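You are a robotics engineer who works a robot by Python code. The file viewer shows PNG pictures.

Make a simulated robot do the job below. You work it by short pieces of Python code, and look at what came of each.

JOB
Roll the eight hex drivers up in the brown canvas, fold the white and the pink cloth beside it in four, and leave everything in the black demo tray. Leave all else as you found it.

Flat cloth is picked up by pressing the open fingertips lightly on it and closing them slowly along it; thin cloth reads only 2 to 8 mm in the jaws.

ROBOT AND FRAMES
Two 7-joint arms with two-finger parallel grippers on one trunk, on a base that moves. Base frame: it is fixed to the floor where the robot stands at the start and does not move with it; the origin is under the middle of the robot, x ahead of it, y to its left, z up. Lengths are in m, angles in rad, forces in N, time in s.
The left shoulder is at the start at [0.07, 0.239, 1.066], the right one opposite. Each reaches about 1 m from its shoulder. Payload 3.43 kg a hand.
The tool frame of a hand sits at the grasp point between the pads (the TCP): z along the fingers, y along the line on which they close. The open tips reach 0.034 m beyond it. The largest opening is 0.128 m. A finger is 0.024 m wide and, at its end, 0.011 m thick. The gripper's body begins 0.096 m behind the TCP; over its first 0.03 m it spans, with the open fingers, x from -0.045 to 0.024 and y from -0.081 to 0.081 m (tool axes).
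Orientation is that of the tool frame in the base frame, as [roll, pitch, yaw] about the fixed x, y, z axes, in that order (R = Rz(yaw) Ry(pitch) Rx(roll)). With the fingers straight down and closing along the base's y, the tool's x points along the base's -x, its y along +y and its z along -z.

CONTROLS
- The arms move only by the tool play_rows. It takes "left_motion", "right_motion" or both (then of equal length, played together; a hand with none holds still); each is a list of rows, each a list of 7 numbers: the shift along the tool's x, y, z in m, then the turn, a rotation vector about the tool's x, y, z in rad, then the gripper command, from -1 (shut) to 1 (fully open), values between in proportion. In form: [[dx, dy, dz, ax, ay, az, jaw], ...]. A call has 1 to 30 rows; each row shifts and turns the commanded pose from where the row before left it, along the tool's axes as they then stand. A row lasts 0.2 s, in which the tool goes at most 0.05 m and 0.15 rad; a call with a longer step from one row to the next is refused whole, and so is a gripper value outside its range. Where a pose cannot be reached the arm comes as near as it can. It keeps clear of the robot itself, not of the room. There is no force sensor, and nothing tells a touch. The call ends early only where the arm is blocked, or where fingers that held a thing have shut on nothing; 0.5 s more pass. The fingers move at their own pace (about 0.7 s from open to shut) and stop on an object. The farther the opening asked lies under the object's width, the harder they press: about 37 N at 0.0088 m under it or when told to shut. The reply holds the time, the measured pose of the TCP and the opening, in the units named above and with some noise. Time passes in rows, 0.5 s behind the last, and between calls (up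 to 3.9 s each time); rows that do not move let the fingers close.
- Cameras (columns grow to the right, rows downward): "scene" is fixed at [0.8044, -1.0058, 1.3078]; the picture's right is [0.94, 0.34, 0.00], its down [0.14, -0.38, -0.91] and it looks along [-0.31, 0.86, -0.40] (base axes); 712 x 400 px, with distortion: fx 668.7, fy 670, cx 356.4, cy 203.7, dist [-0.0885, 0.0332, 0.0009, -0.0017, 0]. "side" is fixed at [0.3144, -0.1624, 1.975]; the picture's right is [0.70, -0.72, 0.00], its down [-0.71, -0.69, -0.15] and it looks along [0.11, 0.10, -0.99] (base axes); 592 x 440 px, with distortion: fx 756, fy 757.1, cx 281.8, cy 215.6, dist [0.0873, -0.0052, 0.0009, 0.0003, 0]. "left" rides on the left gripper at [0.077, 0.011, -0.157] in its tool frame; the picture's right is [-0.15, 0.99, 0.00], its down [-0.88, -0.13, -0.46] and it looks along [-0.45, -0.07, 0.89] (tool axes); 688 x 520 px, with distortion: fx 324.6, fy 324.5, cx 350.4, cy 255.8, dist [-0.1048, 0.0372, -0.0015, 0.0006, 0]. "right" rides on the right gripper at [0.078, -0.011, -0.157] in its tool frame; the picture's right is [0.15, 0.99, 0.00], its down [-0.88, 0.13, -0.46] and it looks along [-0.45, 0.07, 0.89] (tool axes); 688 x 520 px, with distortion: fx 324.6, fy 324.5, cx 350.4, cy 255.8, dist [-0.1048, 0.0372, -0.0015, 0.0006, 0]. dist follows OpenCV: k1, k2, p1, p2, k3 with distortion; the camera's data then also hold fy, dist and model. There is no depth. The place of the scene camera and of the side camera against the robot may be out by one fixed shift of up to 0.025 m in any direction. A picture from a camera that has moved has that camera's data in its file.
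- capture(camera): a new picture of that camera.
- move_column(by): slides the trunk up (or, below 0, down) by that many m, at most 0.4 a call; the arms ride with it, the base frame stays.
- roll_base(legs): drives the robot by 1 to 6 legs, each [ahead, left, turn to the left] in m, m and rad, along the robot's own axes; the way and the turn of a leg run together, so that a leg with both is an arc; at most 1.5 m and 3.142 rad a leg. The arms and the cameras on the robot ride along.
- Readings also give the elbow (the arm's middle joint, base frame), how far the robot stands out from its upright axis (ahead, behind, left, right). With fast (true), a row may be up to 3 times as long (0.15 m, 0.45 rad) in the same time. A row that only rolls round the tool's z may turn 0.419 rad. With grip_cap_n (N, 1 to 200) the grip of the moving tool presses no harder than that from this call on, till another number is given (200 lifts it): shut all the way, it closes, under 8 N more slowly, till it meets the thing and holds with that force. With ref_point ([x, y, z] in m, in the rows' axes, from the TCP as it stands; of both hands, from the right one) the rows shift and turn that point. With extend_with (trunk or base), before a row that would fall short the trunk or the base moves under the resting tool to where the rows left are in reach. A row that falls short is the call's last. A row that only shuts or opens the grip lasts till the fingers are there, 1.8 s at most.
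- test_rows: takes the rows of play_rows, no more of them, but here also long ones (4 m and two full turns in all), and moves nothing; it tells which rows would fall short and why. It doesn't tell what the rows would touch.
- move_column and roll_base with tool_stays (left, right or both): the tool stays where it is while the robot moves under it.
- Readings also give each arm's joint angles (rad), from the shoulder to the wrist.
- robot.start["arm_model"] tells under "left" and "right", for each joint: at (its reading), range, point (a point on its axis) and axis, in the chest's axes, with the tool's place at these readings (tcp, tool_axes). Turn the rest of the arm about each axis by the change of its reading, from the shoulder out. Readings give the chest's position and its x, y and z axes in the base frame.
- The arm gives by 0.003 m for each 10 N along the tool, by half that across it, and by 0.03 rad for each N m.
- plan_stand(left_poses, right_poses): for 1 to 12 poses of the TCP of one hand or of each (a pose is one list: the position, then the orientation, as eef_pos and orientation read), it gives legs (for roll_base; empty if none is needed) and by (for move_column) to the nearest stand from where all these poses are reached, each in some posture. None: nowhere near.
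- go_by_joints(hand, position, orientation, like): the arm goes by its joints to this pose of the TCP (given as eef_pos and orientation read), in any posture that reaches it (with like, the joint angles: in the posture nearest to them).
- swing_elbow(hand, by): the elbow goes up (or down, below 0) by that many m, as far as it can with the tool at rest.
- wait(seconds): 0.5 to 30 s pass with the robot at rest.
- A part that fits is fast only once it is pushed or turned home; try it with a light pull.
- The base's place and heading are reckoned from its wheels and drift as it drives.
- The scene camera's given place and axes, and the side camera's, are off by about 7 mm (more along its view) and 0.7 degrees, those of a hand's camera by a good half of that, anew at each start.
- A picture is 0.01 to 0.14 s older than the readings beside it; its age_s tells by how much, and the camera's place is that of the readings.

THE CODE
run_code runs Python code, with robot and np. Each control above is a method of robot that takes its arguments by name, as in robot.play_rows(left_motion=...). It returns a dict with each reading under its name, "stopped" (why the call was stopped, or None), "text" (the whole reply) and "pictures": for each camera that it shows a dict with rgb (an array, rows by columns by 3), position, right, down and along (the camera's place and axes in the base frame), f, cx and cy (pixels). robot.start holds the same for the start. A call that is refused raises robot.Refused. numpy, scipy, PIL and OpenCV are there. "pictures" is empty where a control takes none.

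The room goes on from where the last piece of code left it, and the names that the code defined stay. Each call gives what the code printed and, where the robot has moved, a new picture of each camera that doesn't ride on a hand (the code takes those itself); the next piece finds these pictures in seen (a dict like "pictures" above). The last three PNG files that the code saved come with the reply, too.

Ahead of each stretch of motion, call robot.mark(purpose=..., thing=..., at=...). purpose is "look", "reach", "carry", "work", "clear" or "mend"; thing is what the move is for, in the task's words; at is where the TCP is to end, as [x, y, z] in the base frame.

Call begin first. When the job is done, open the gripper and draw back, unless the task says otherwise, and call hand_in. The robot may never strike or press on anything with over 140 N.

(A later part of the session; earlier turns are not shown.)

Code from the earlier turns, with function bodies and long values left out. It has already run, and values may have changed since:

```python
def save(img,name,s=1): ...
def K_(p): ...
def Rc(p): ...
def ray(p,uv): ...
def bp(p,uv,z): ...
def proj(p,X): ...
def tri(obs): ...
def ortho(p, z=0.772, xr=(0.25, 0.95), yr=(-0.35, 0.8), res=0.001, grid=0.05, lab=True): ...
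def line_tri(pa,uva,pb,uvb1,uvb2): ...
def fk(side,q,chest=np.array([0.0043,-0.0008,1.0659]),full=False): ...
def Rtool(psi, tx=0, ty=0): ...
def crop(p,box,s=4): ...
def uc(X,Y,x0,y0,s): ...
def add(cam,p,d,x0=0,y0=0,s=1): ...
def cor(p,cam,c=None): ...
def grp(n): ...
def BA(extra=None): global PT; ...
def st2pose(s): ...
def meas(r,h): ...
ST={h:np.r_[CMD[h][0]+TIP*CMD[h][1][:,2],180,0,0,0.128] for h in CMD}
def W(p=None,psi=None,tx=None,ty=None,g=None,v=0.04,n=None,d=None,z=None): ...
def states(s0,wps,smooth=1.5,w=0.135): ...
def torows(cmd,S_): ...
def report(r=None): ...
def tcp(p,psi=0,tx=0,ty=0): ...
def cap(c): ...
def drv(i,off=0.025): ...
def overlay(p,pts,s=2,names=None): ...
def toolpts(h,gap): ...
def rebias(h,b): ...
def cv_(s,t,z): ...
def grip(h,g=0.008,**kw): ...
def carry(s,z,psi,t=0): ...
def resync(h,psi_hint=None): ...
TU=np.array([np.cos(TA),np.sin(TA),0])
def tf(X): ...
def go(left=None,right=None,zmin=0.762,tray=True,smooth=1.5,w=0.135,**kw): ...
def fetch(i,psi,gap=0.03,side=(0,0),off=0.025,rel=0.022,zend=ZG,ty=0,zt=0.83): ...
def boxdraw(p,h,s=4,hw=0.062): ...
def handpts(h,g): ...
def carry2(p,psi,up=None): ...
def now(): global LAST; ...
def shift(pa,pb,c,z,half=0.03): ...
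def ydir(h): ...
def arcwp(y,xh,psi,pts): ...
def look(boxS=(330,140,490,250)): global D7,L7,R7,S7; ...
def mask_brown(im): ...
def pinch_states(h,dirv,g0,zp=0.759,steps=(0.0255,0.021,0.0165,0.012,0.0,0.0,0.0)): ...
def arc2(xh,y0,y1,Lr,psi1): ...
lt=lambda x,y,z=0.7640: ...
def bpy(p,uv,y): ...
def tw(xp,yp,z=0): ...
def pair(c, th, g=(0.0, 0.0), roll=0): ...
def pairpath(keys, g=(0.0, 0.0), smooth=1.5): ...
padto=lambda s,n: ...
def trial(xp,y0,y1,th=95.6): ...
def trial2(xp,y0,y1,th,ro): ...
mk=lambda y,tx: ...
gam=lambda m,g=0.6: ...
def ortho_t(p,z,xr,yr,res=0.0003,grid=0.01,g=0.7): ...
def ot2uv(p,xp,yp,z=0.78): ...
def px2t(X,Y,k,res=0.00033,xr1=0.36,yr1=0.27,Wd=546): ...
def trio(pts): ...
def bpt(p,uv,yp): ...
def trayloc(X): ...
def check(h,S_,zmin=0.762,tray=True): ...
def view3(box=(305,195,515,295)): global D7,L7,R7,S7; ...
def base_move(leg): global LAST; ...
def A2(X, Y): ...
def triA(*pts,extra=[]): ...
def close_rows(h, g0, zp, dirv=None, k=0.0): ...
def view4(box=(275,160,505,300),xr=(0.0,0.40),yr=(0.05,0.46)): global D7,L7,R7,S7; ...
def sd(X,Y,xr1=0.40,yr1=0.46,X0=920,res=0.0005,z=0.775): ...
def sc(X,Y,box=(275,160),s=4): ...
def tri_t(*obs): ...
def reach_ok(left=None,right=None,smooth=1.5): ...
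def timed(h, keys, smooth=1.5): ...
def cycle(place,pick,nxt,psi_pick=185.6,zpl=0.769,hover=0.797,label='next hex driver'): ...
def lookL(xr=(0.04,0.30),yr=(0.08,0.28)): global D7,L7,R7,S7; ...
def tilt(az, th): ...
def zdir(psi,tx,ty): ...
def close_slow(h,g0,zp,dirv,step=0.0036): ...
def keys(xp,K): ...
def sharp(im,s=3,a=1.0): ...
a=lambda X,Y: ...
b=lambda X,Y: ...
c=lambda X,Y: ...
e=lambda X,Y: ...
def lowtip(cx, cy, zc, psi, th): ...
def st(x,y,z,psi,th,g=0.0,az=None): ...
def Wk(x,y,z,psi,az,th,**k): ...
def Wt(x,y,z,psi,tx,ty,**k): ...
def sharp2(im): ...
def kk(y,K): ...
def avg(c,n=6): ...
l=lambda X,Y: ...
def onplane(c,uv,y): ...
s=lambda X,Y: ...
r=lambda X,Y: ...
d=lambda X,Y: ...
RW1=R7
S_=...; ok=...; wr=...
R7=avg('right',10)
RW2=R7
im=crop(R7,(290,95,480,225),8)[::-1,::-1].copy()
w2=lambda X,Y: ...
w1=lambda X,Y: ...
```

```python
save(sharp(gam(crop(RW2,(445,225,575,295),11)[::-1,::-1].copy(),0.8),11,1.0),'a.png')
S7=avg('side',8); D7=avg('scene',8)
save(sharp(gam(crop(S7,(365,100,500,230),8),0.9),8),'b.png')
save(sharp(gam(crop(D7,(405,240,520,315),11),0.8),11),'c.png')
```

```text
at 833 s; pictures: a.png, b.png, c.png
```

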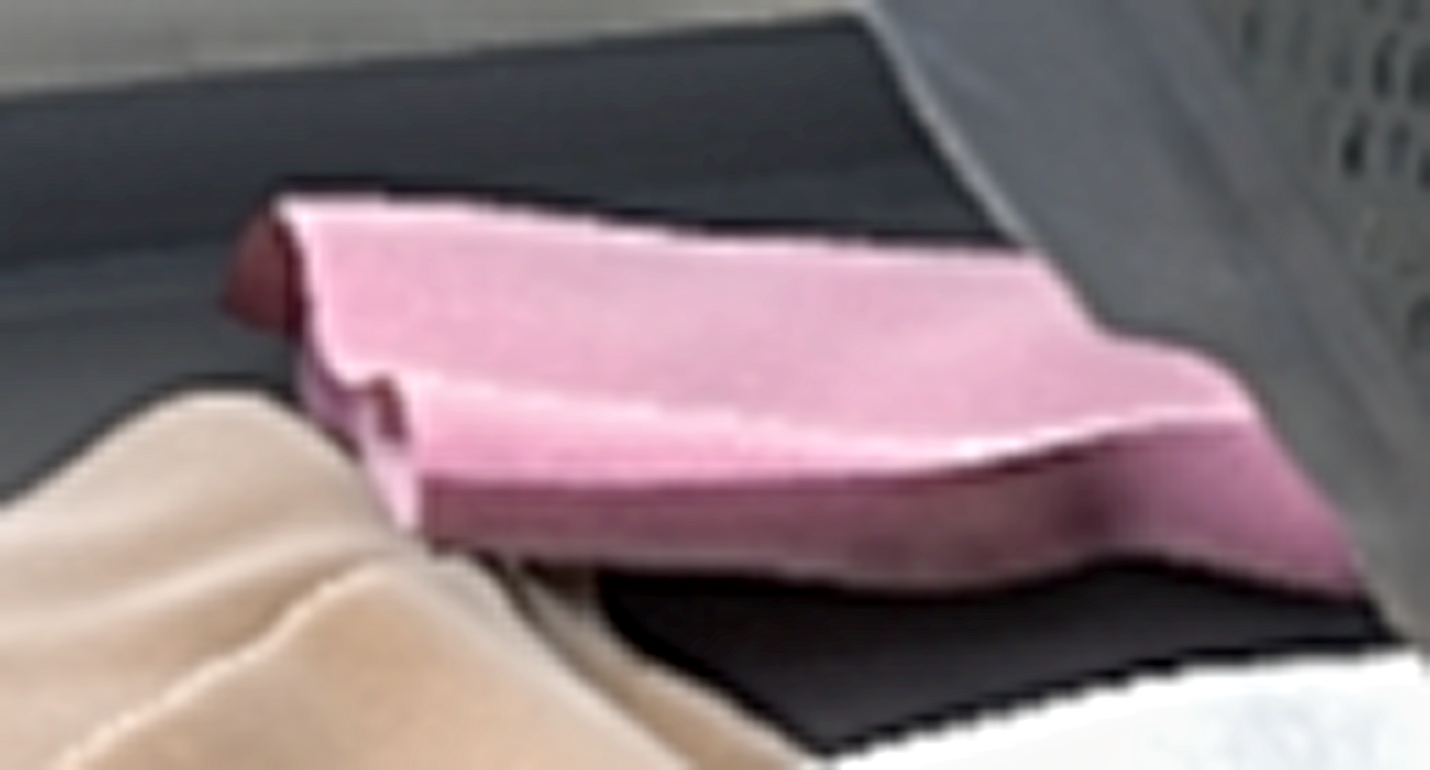

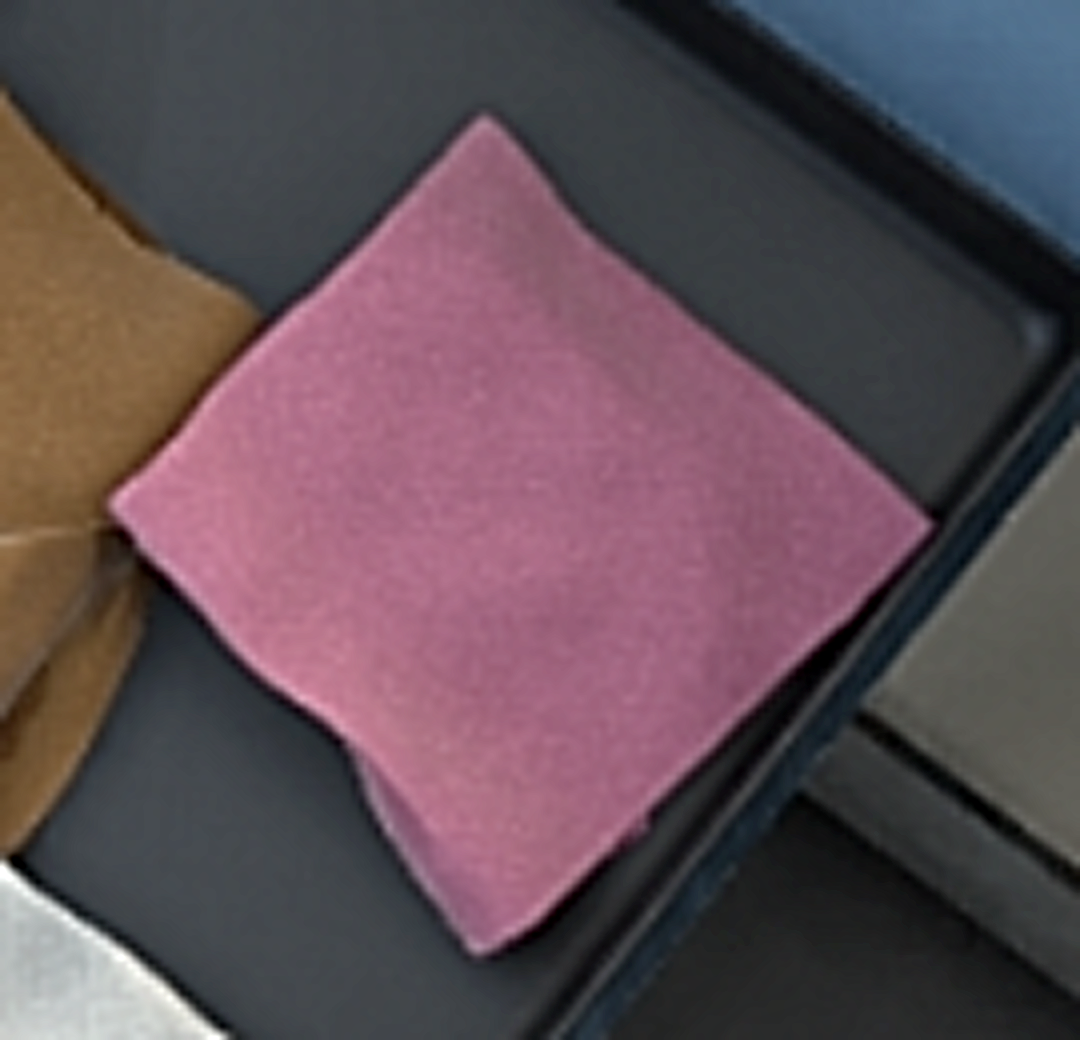

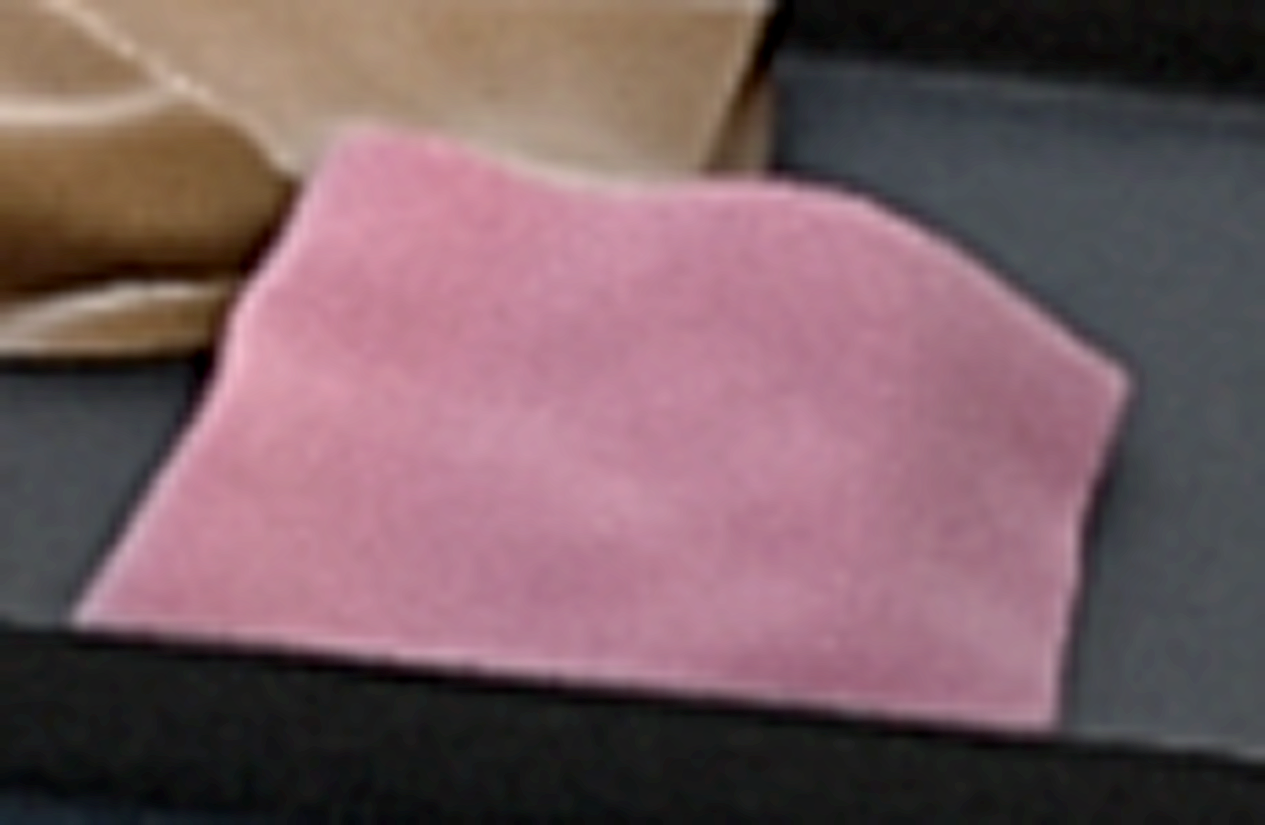

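```python
wr=[Wt(0.16,0.08,0.83,105,-6,-8,g=0.04),Wt(0.188,0.078,0.80,95.6,0,0,v=0.025)]
for az,th,x,y in((-72,55,0.36,0.21),(-66,55,0.36,0.22),(-60,55,0.36,0.24)):
    wl=[Wt(0.27,0.50,0.92,80,-25,-8),W(p=tw(x,y,0.835),psi=180+az,**tilt(az,th))]
    SL=states(ST['left'],wl); ok=reach_ok(left=wl,right=wr) and not check('left',SL) and not check('right',states(ST['right'],wr))
    p_,Rm=st2pose(SL[-1]); print(az,th,ok,'cam',tf(p_+Rm@[0.077,0.011,-0.157]))
    if ok: break
if ok:
    robot.mark(purpose='mend',thing='white cloth',at=tcp(tw(0.188,0.078,0.764),95.6))
    go(left=wl,right=wr)
L7=avg('left',10); R7=avg('right',3)
save(np.hstack([gam(R7['rgb'],1.0),gam(L7['rgb'],0.8)]),'a.png',1.35)
c_=proj(L7,tw(0.33,0.135,0.775)).astype(int); print(c_)
save(sharp(gam(crop(L7,(c_[0]-85,c_[1]-45,c_[0]+85,c_[1]+65),9)[::-1,::-1].copy(),0.7),9),'b.png')
```

```text
-72 55 True cam [0.3277 0.4083 0.8815]
15 rows
left tip [ 0.7051 -0.013   0.8351] err mm [-0.4 -0.1  0.3] rot mrad [ 8.  5. -1.] gap 0.1007 q [1.463, 0.141, -1.576, 1.115, 1.899, -0.611, -0.518]
right tip [ 0.5471 -0.1627  0.8003] err mm [-0.2 -1.7  0.3] rot mrad [ 5. -1. -6.] gap 0.0403 q [1.785, 0.909, -1.873, 1.7, -1.457, 1.417, -0.892]
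t 837.6 chest [-0.0729, 0.1821, 1.067] stopped None
[297 191]
at 838 s; pictures: scene, side, a.png, b.png
```

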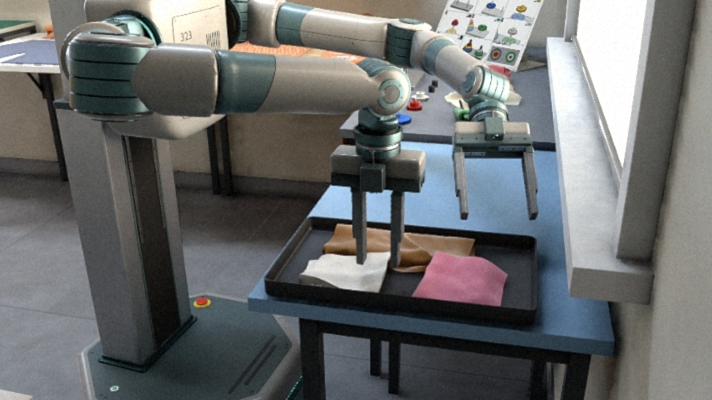

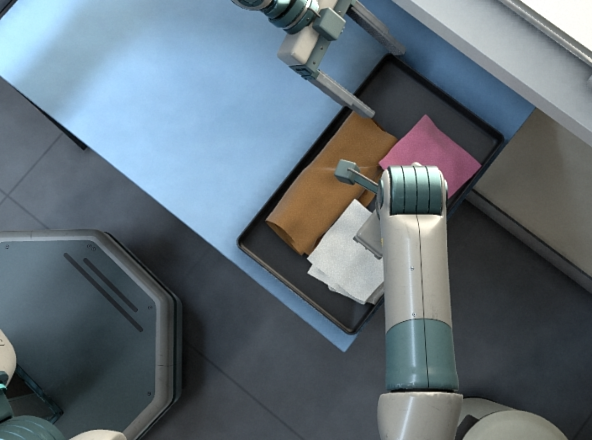

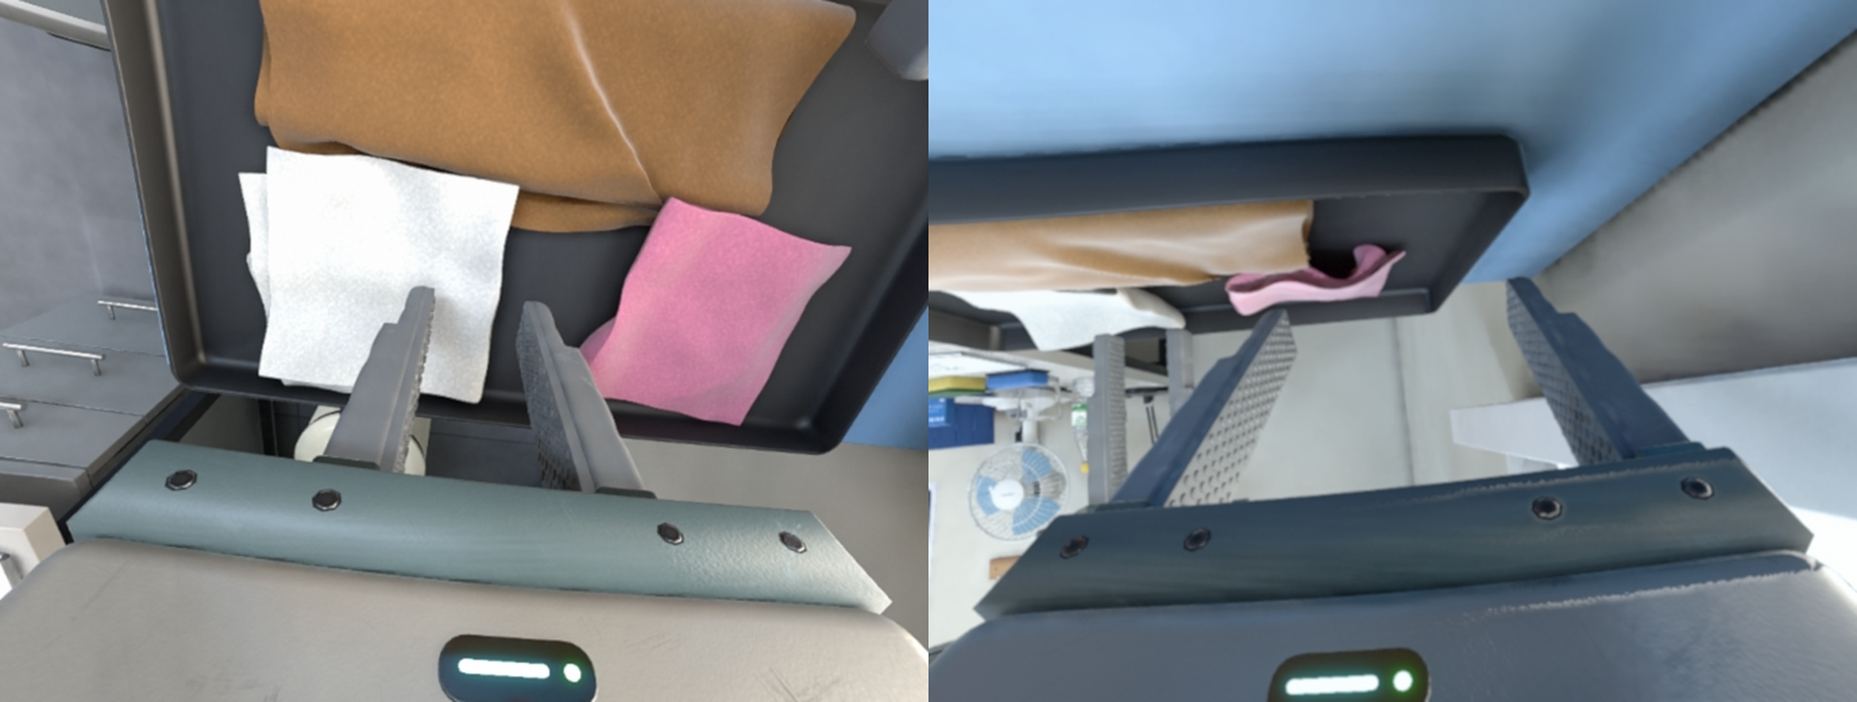

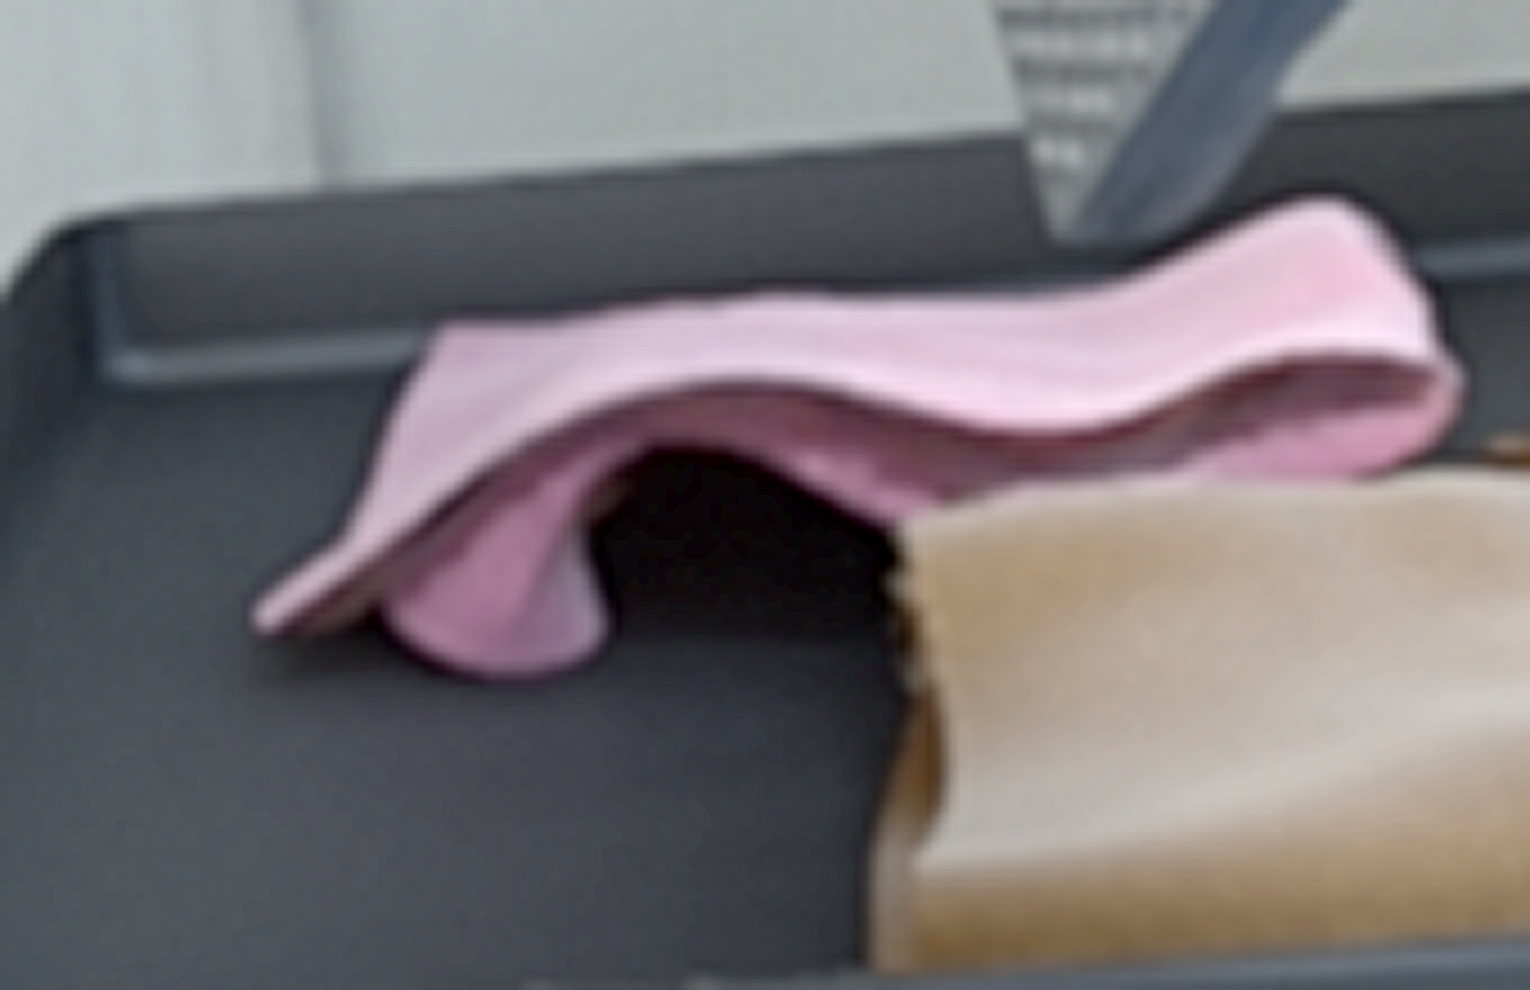

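```python
go(right=[W(z=0.772,n=2),W(z=0.7637,n=1.5)],tray=False,zmin=0.763)
R7=avg('right',3); D7=avg('scene',6); L7=avg('left',4)
save(gam(crop(R7,(160,90,460,330),4),1.5),'a.png')
save(sharp(gam(crop(D7,(290,225,430,305),9),0.8),9),'b.png')
save(sharp(gam(crop(L7,(20,180,230,290),6)[::-1,::-1].copy(),0.8),6),'c.png')
```

```text
5 rows
left tip [ 0.7049 -0.0126  0.8356] err mm [-0.6  0.3  0.8] rot mrad [ 8.  5. -1.] gap 0.1007 q [1.463, 0.141, -1.576, 1.115, 1.899, -0.613, -0.518]
right tip [ 0.5472 -0.1621  0.7664] err mm [-0.1 -1.1  2.7] rot mrad [ 5. -1. -6.] gap 0.0403 q [1.728, 0.906, -1.881, 1.695, -1.497, 1.368, -0.888]
t 838.9 chest [-0.0733, 0.1823, 1.0671] stopped None
at 839 s; pictures: scene, side, a.png, b.png, c.png
```

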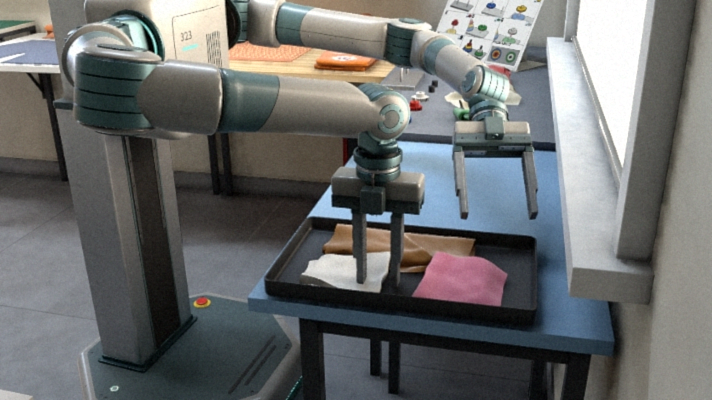

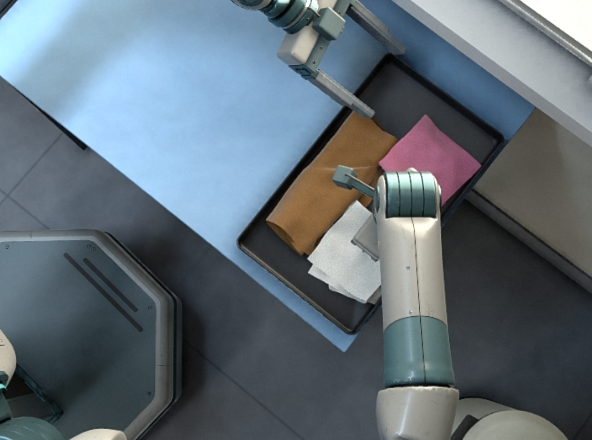

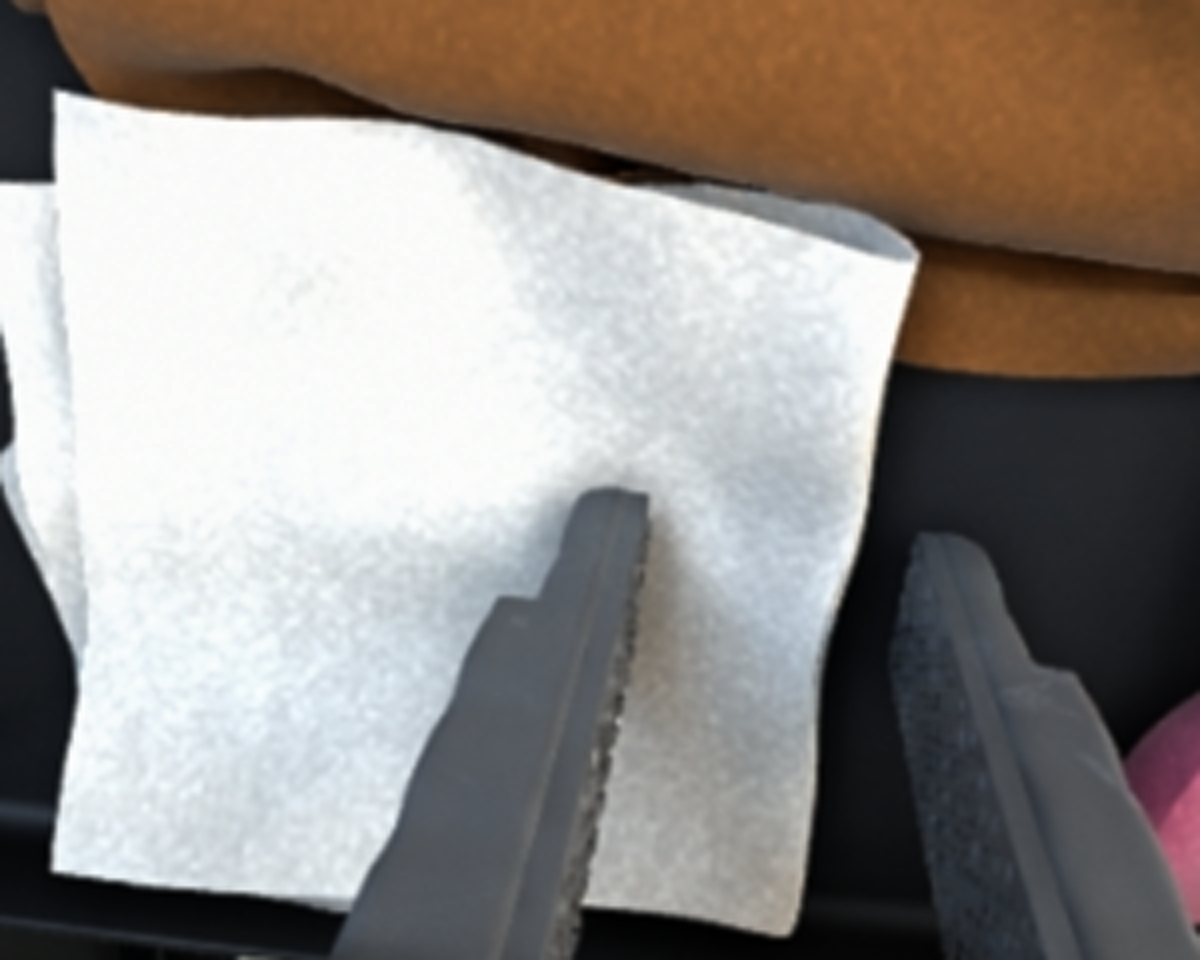

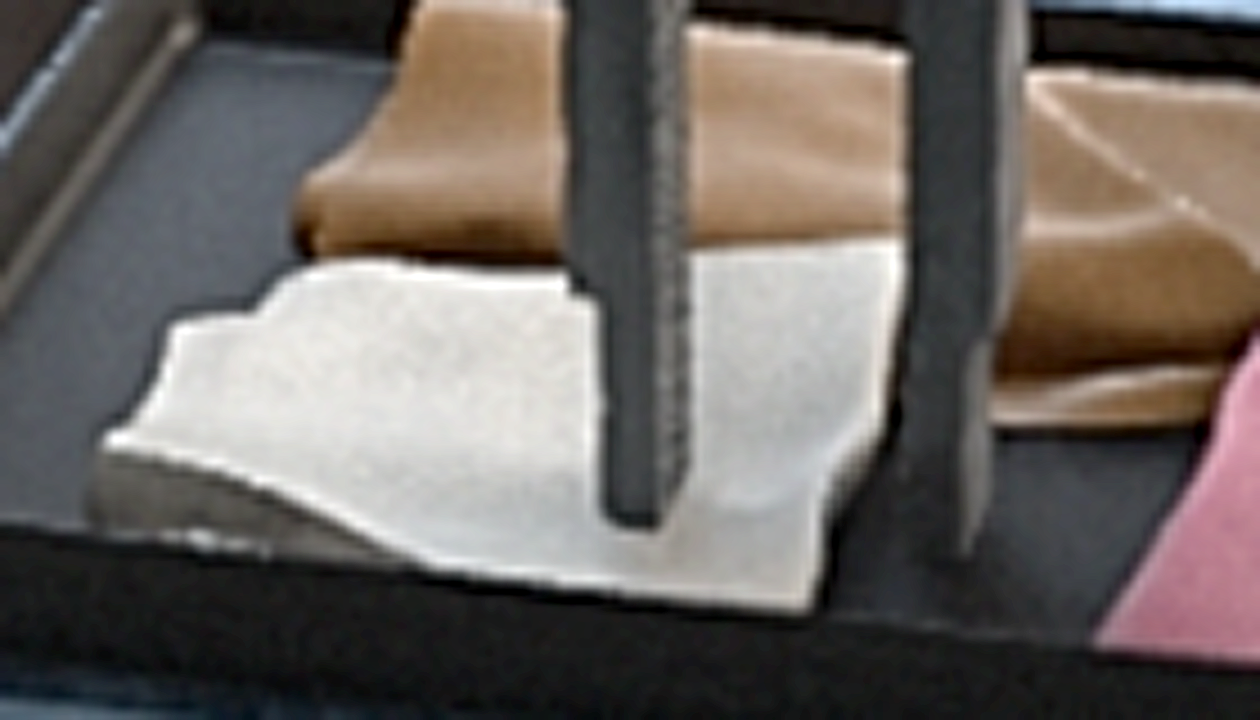

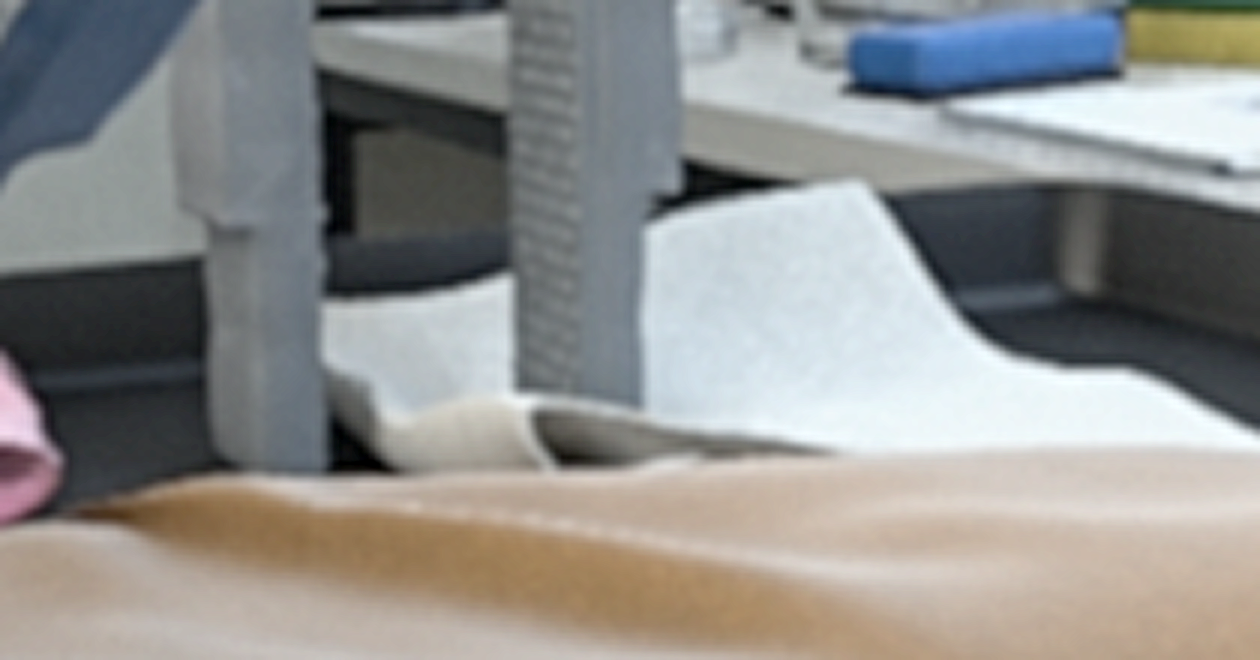

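```python
robot.mark(purpose='mend',thing='white cloth',at=tcp(tw(0.17,0.078,0.90),95.6))
r=go(right=close_slow('right',0.04,0.7637,-TU,0.0056),tray=False,zmin=0.763)
go(right=[W(p=tw(0.168,0.078,0.80),n=2.5)],tray=False,zmin=0.763)
R7=avg('right',3); D7=avg('scene',6); L7=avg('left',4)
save(gam(crop(R7,(160,90,460,330),4),1.5),'a.png')
save(sharp(gam(crop(D7,(290,215,430,305),9),0.8),9),'b.png')
save(sharp(gam(crop(L7,(20,180,230,310),6)[::-1,::-1].copy(),0.8),6),'c.png')
```

```text
7 rows
left tip [ 0.7049 -0.0127  0.8354] err mm [-0.6  0.2  0.6] rot mrad [8. 5. 0.] gap 0.1007 q [1.463, 0.141, -1.576, 1.115, 1.899, -0.614, -0.518]
right tip [ 0.5298 -0.1634  0.7665] err mm [ 0.9 -0.6  2.2] rot mrad [ 5. -1. -4.] gap 0.0023 q [1.756, 0.935, -1.911, 1.759, -1.499, 1.356, -0.857]
t 841.0 chest [-0.0734, 0.1823, 1.0662] stopped None
4 rows
left tip [ 0.7052 -0.0127  0.8353] err mm [-0.3  0.2  0.5] rot mrad [8. 5. 0.] gap 0.1007 q [1.464, 0.143, -1.576, 1.115, 1.899, -0.613, -0.518]
right tip [ 0.5274 -0.1644  0.8   ] err mm [ 0.1 -1.4 -0. ] rot mrad [ 5.  2. -4.] gap 0.002 q [1.801, 0.944, -1.885, 1.768, -1.463, 1.417, -0.86]
t 842.1 chest [-0.073, 0.1821, 1.0661] stopped None
at 842 s; pictures: scene, side, a.png, b.png, c.png
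```

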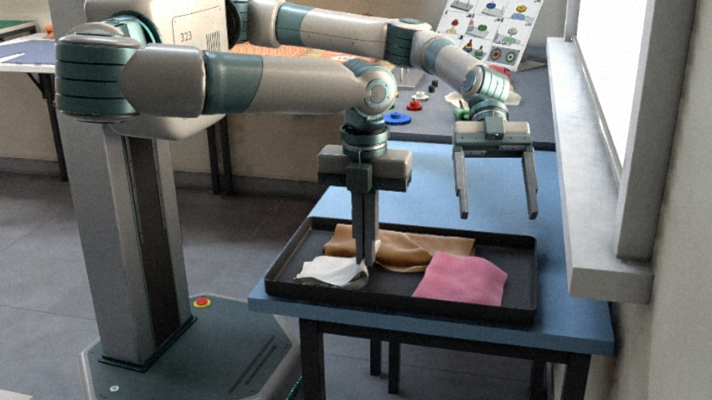

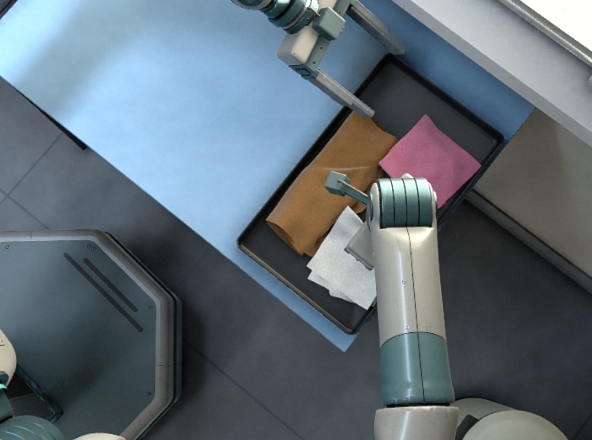

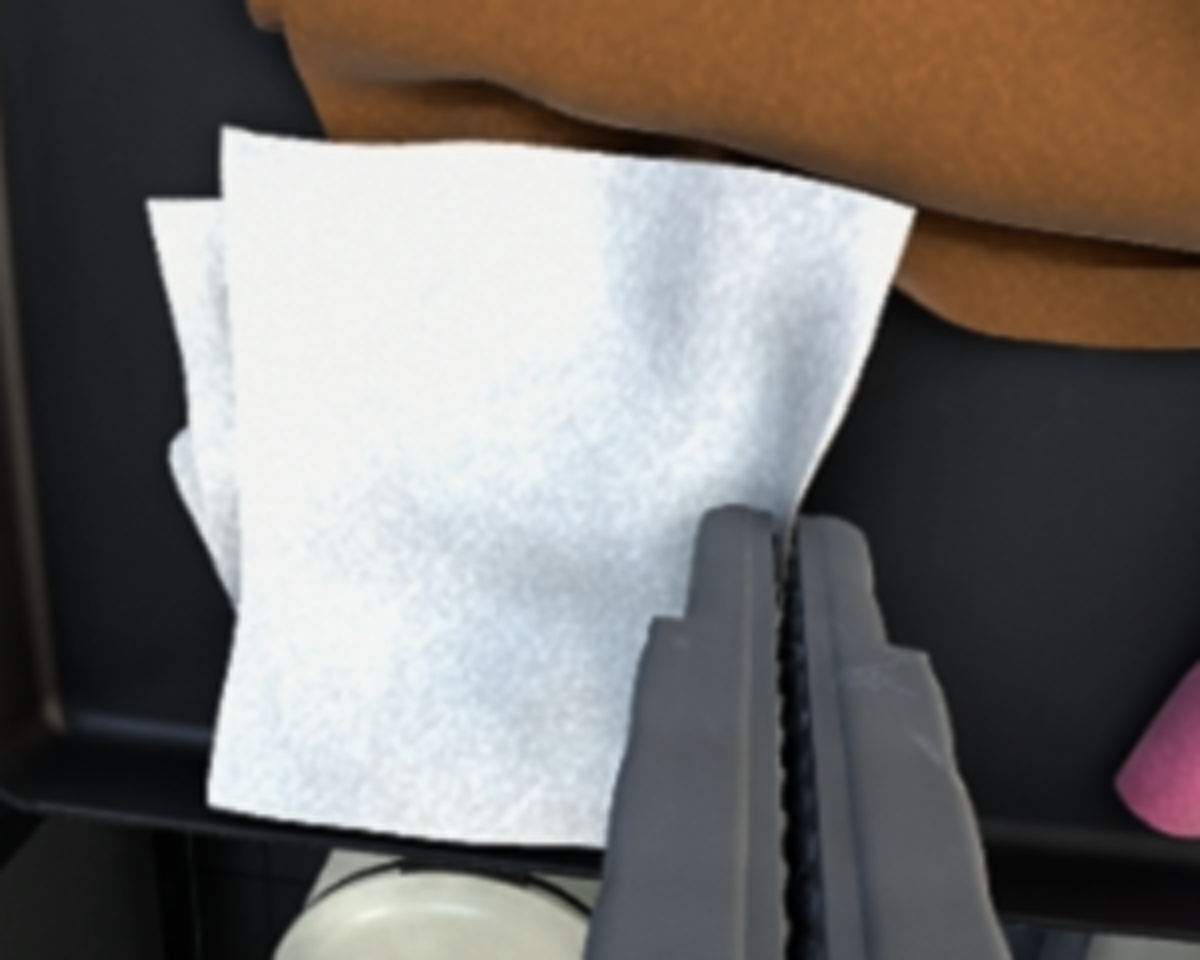

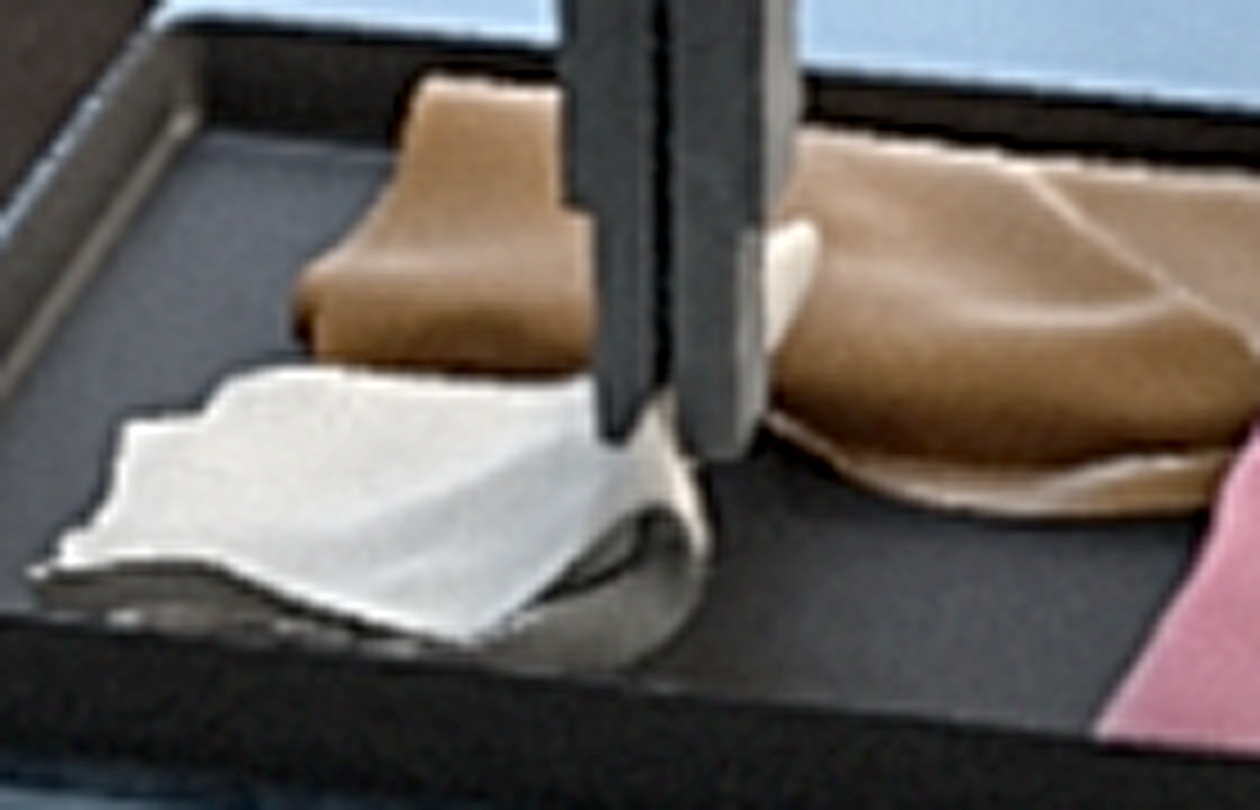

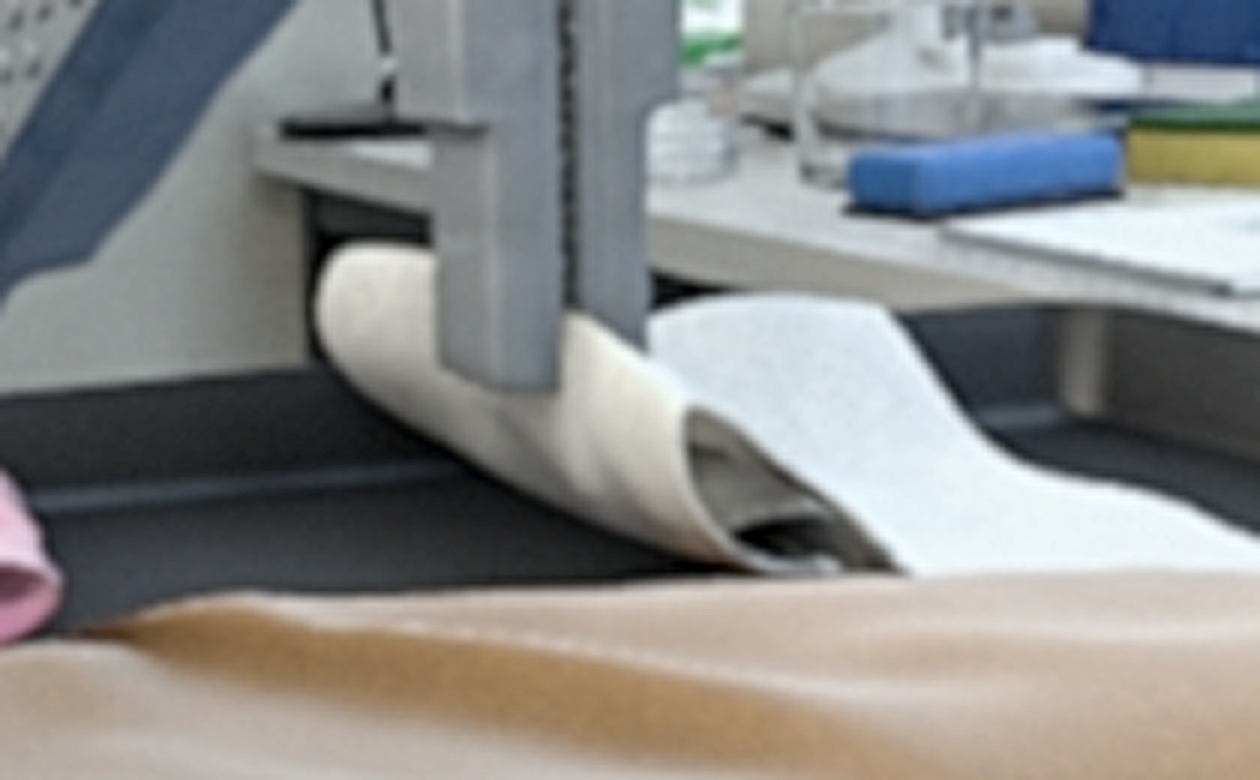

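```python
go(right=[W(p=tw(0.178,0.078,0.85),v=0.015),W(p=tw(0.18,0.078,0.91),v=0.015)])
R7=avg('right',3); D7=avg('scene',6); L7=avg('left',4)
save(gam(crop(R7,(200,90,500,330),4),1.5),'a.png')
save(sharp(gam(crop(D7,(310,160,440,305),7),0.9),7),'b.png')
save(sharp(gam(crop(L7,(0,190,210,380),5)[::-1,::-1].copy(),0.9),5),'c.png')
```

```text
9 rows
left tip [ 0.7051 -0.0129  0.8352] err mm [-0.4  0.1  0.4] rot mrad [ 7.  6. -2.] gap 0.1007 q [1.464, 0.141, -1.576, 1.115, 1.899, -0.613, -0.517]
right tip [ 0.5392 -0.1627  0.9098] err mm [-0.  -0.9 -0.2] rot mrad [ 5.  2. -4.] gap 0.002 q [1.951, 0.908, -1.819, 1.682, -1.335, 1.595, -0.906]
t 844.9 chest [-0.0729, 0.1821, 1.0658] stopped None
at 845 s; pictures: scene, side, a.png, b.png, c.png
```

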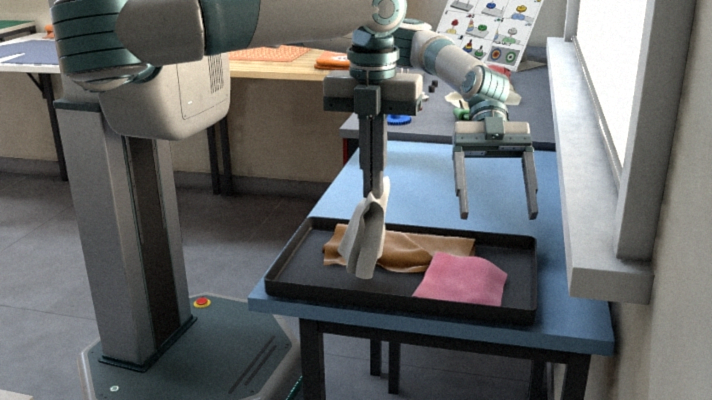

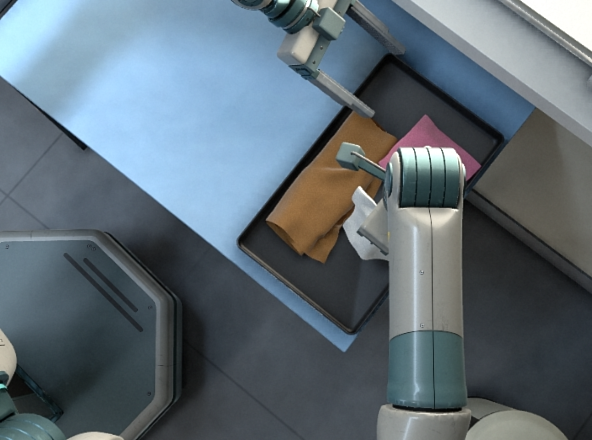

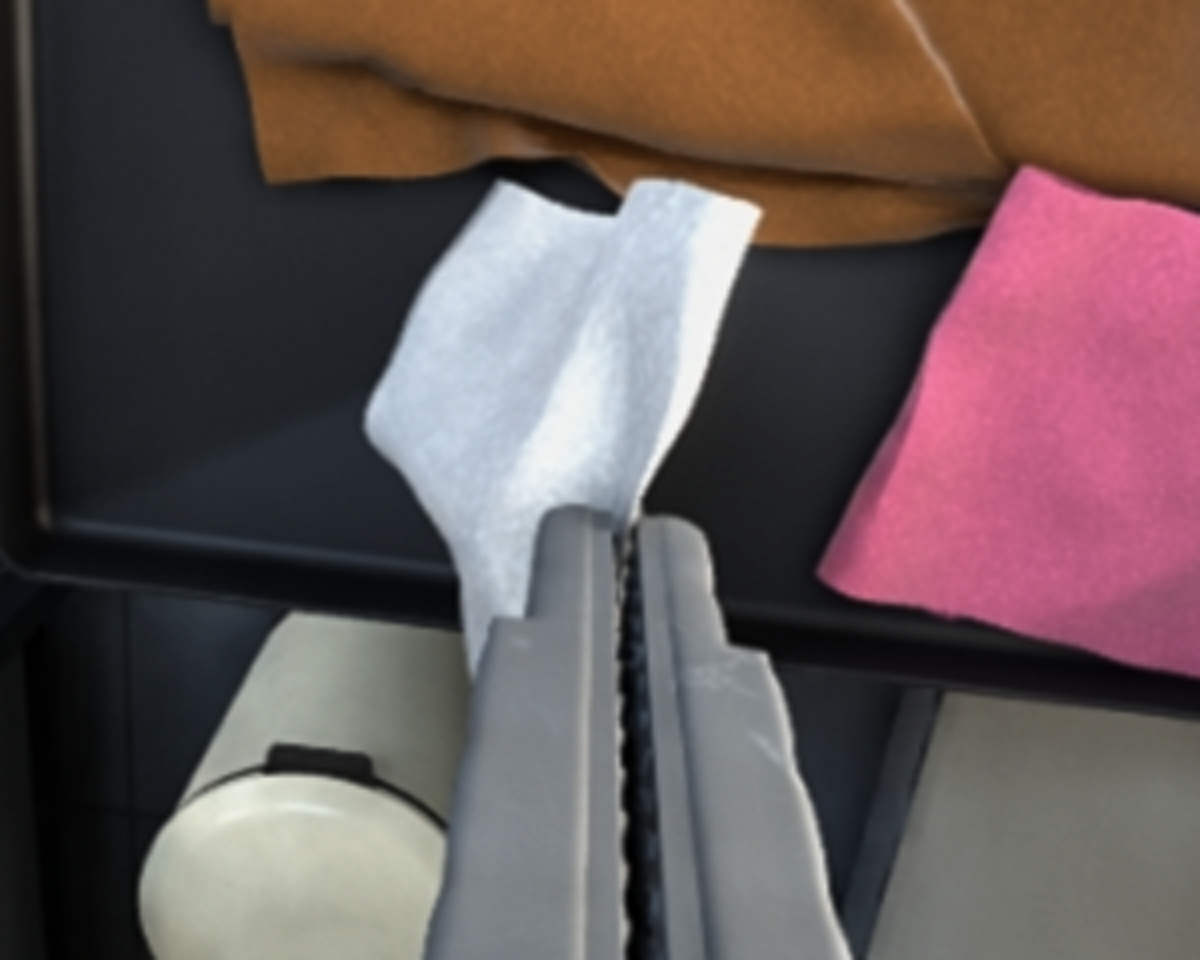

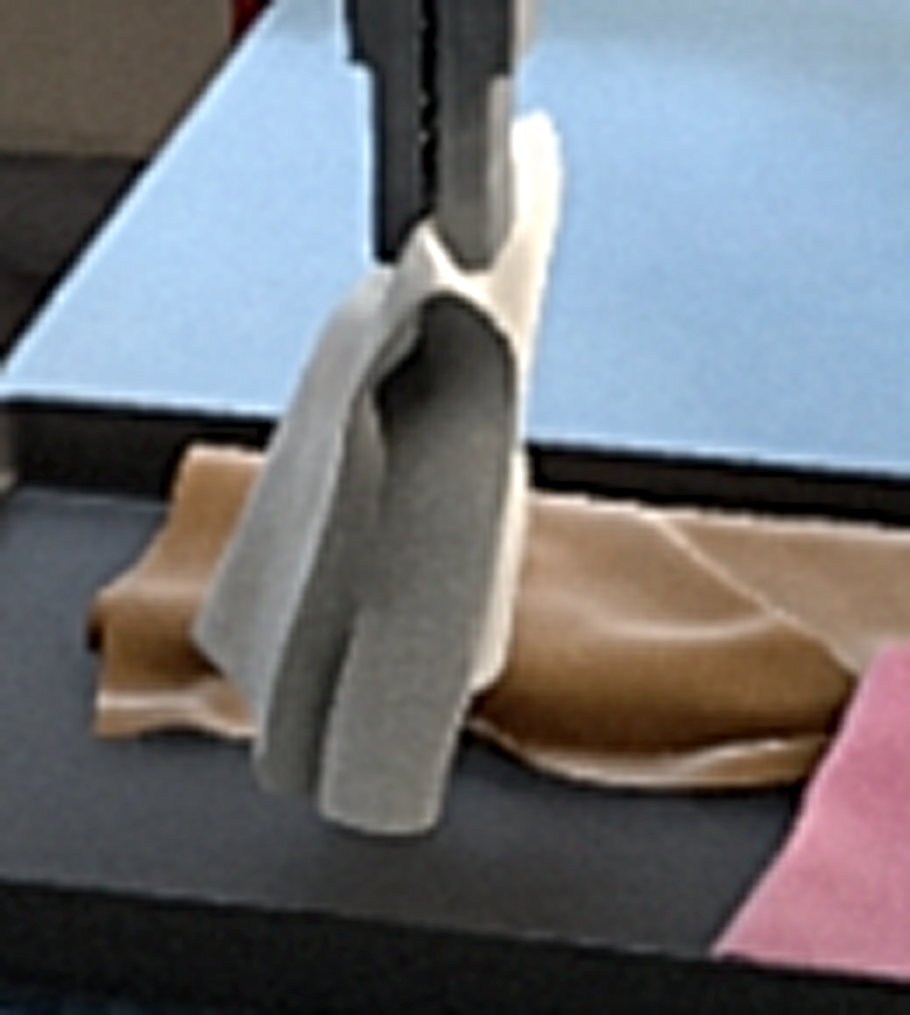

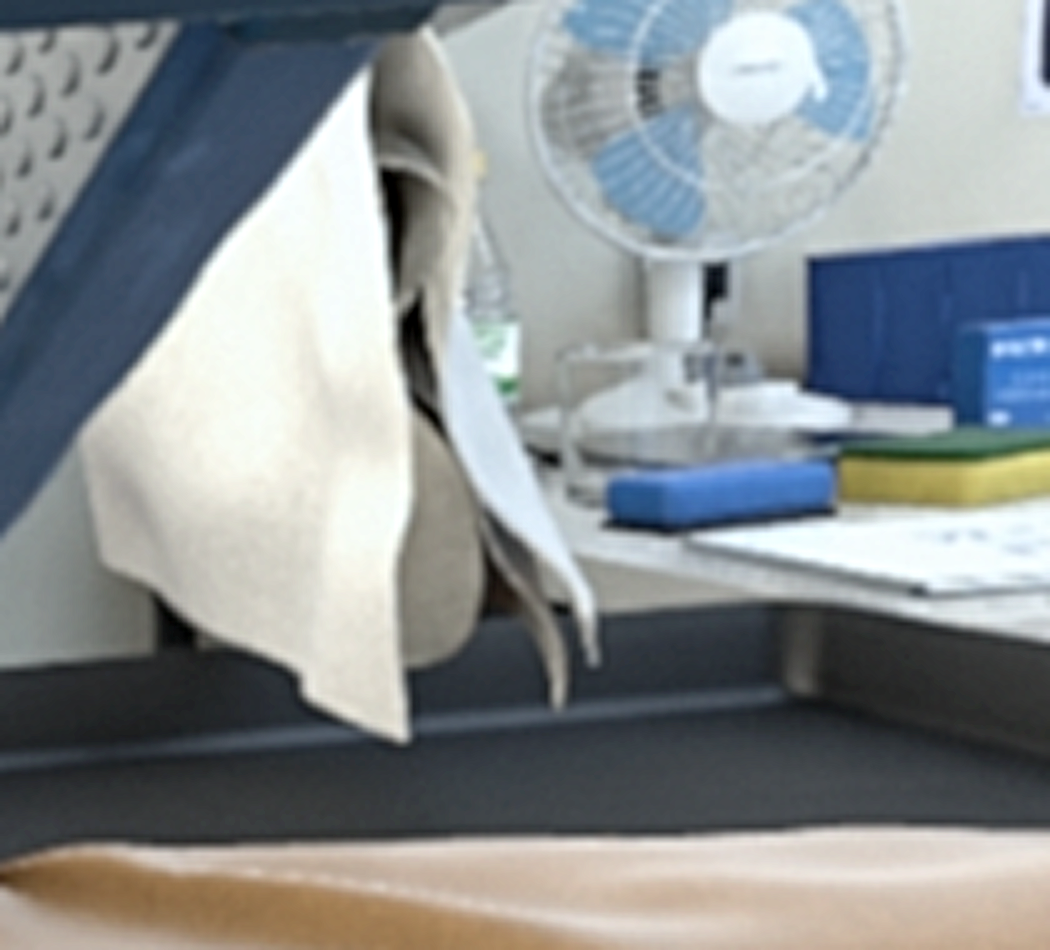

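```python
l=lambda X,Y:(L7,uc(1049-X,949-Y,0,190,5)); d=lambda X,Y:(D7,uc(X,Y,310,160,7)); r=lambda X,Y:(R7,uc(X,Y,200,90,4))
print('T2',tri_t(l(408,742),d(505,670)),tri_t(l(408,742),d(475,695)))
print('T2 edge',tri_t(l(412,490),d(527,460)))
print('T1',tri_t(l(597,665),r(498,180)))
print('fold open end',tri_t(r(762,208),d(540,112)))
print('closed far',tri_t(l(100,560),d(435,830)))
L7=avg('left',12)
save(sharp(gam(crop(L7,(70,210,160,370),7)[::-1,::-1].copy(),1.0),7,1.3),'a.png')
```

```text
T2 (array([0.1792, 0.1177, 0.7919]), [(np.float64(2.3), np.float64(-1.7)), (np.float64(-1.0), np.float64(-1.1))]) (array([0.1743, 0.1088, 0.7894]), [(np.float64(2.0), np.float64(-1.5)), (np.float64(-0.9), np.float64(-1.0))])
T2 edge (array([0.1829, 0.1284, 0.8389]), [(np.float64(1.0), np.float64(-1.0)), (np.float64(-0.4), np.float64(-0.6))])
T1 (array([0.1481, 0.1245, 0.8061]), [(np.float64(-0.9), np.float64(-0.0)), (np.float64(0.6), np.float64(0.5))])
fold open end (array([0.187 , 0.1381, 0.9183]), [(np.float64(-5.4), np.float64(0.4)), (np.float64(1.9), np.float64(-0.2))])
closed far (array([0.1903, 0.0047, 0.8127]), [(np.float64(-0.8), np.float64(0.6)), (np.float64(0.6), np.float64(0.6))])
at 845 s; pictures: a.png
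```

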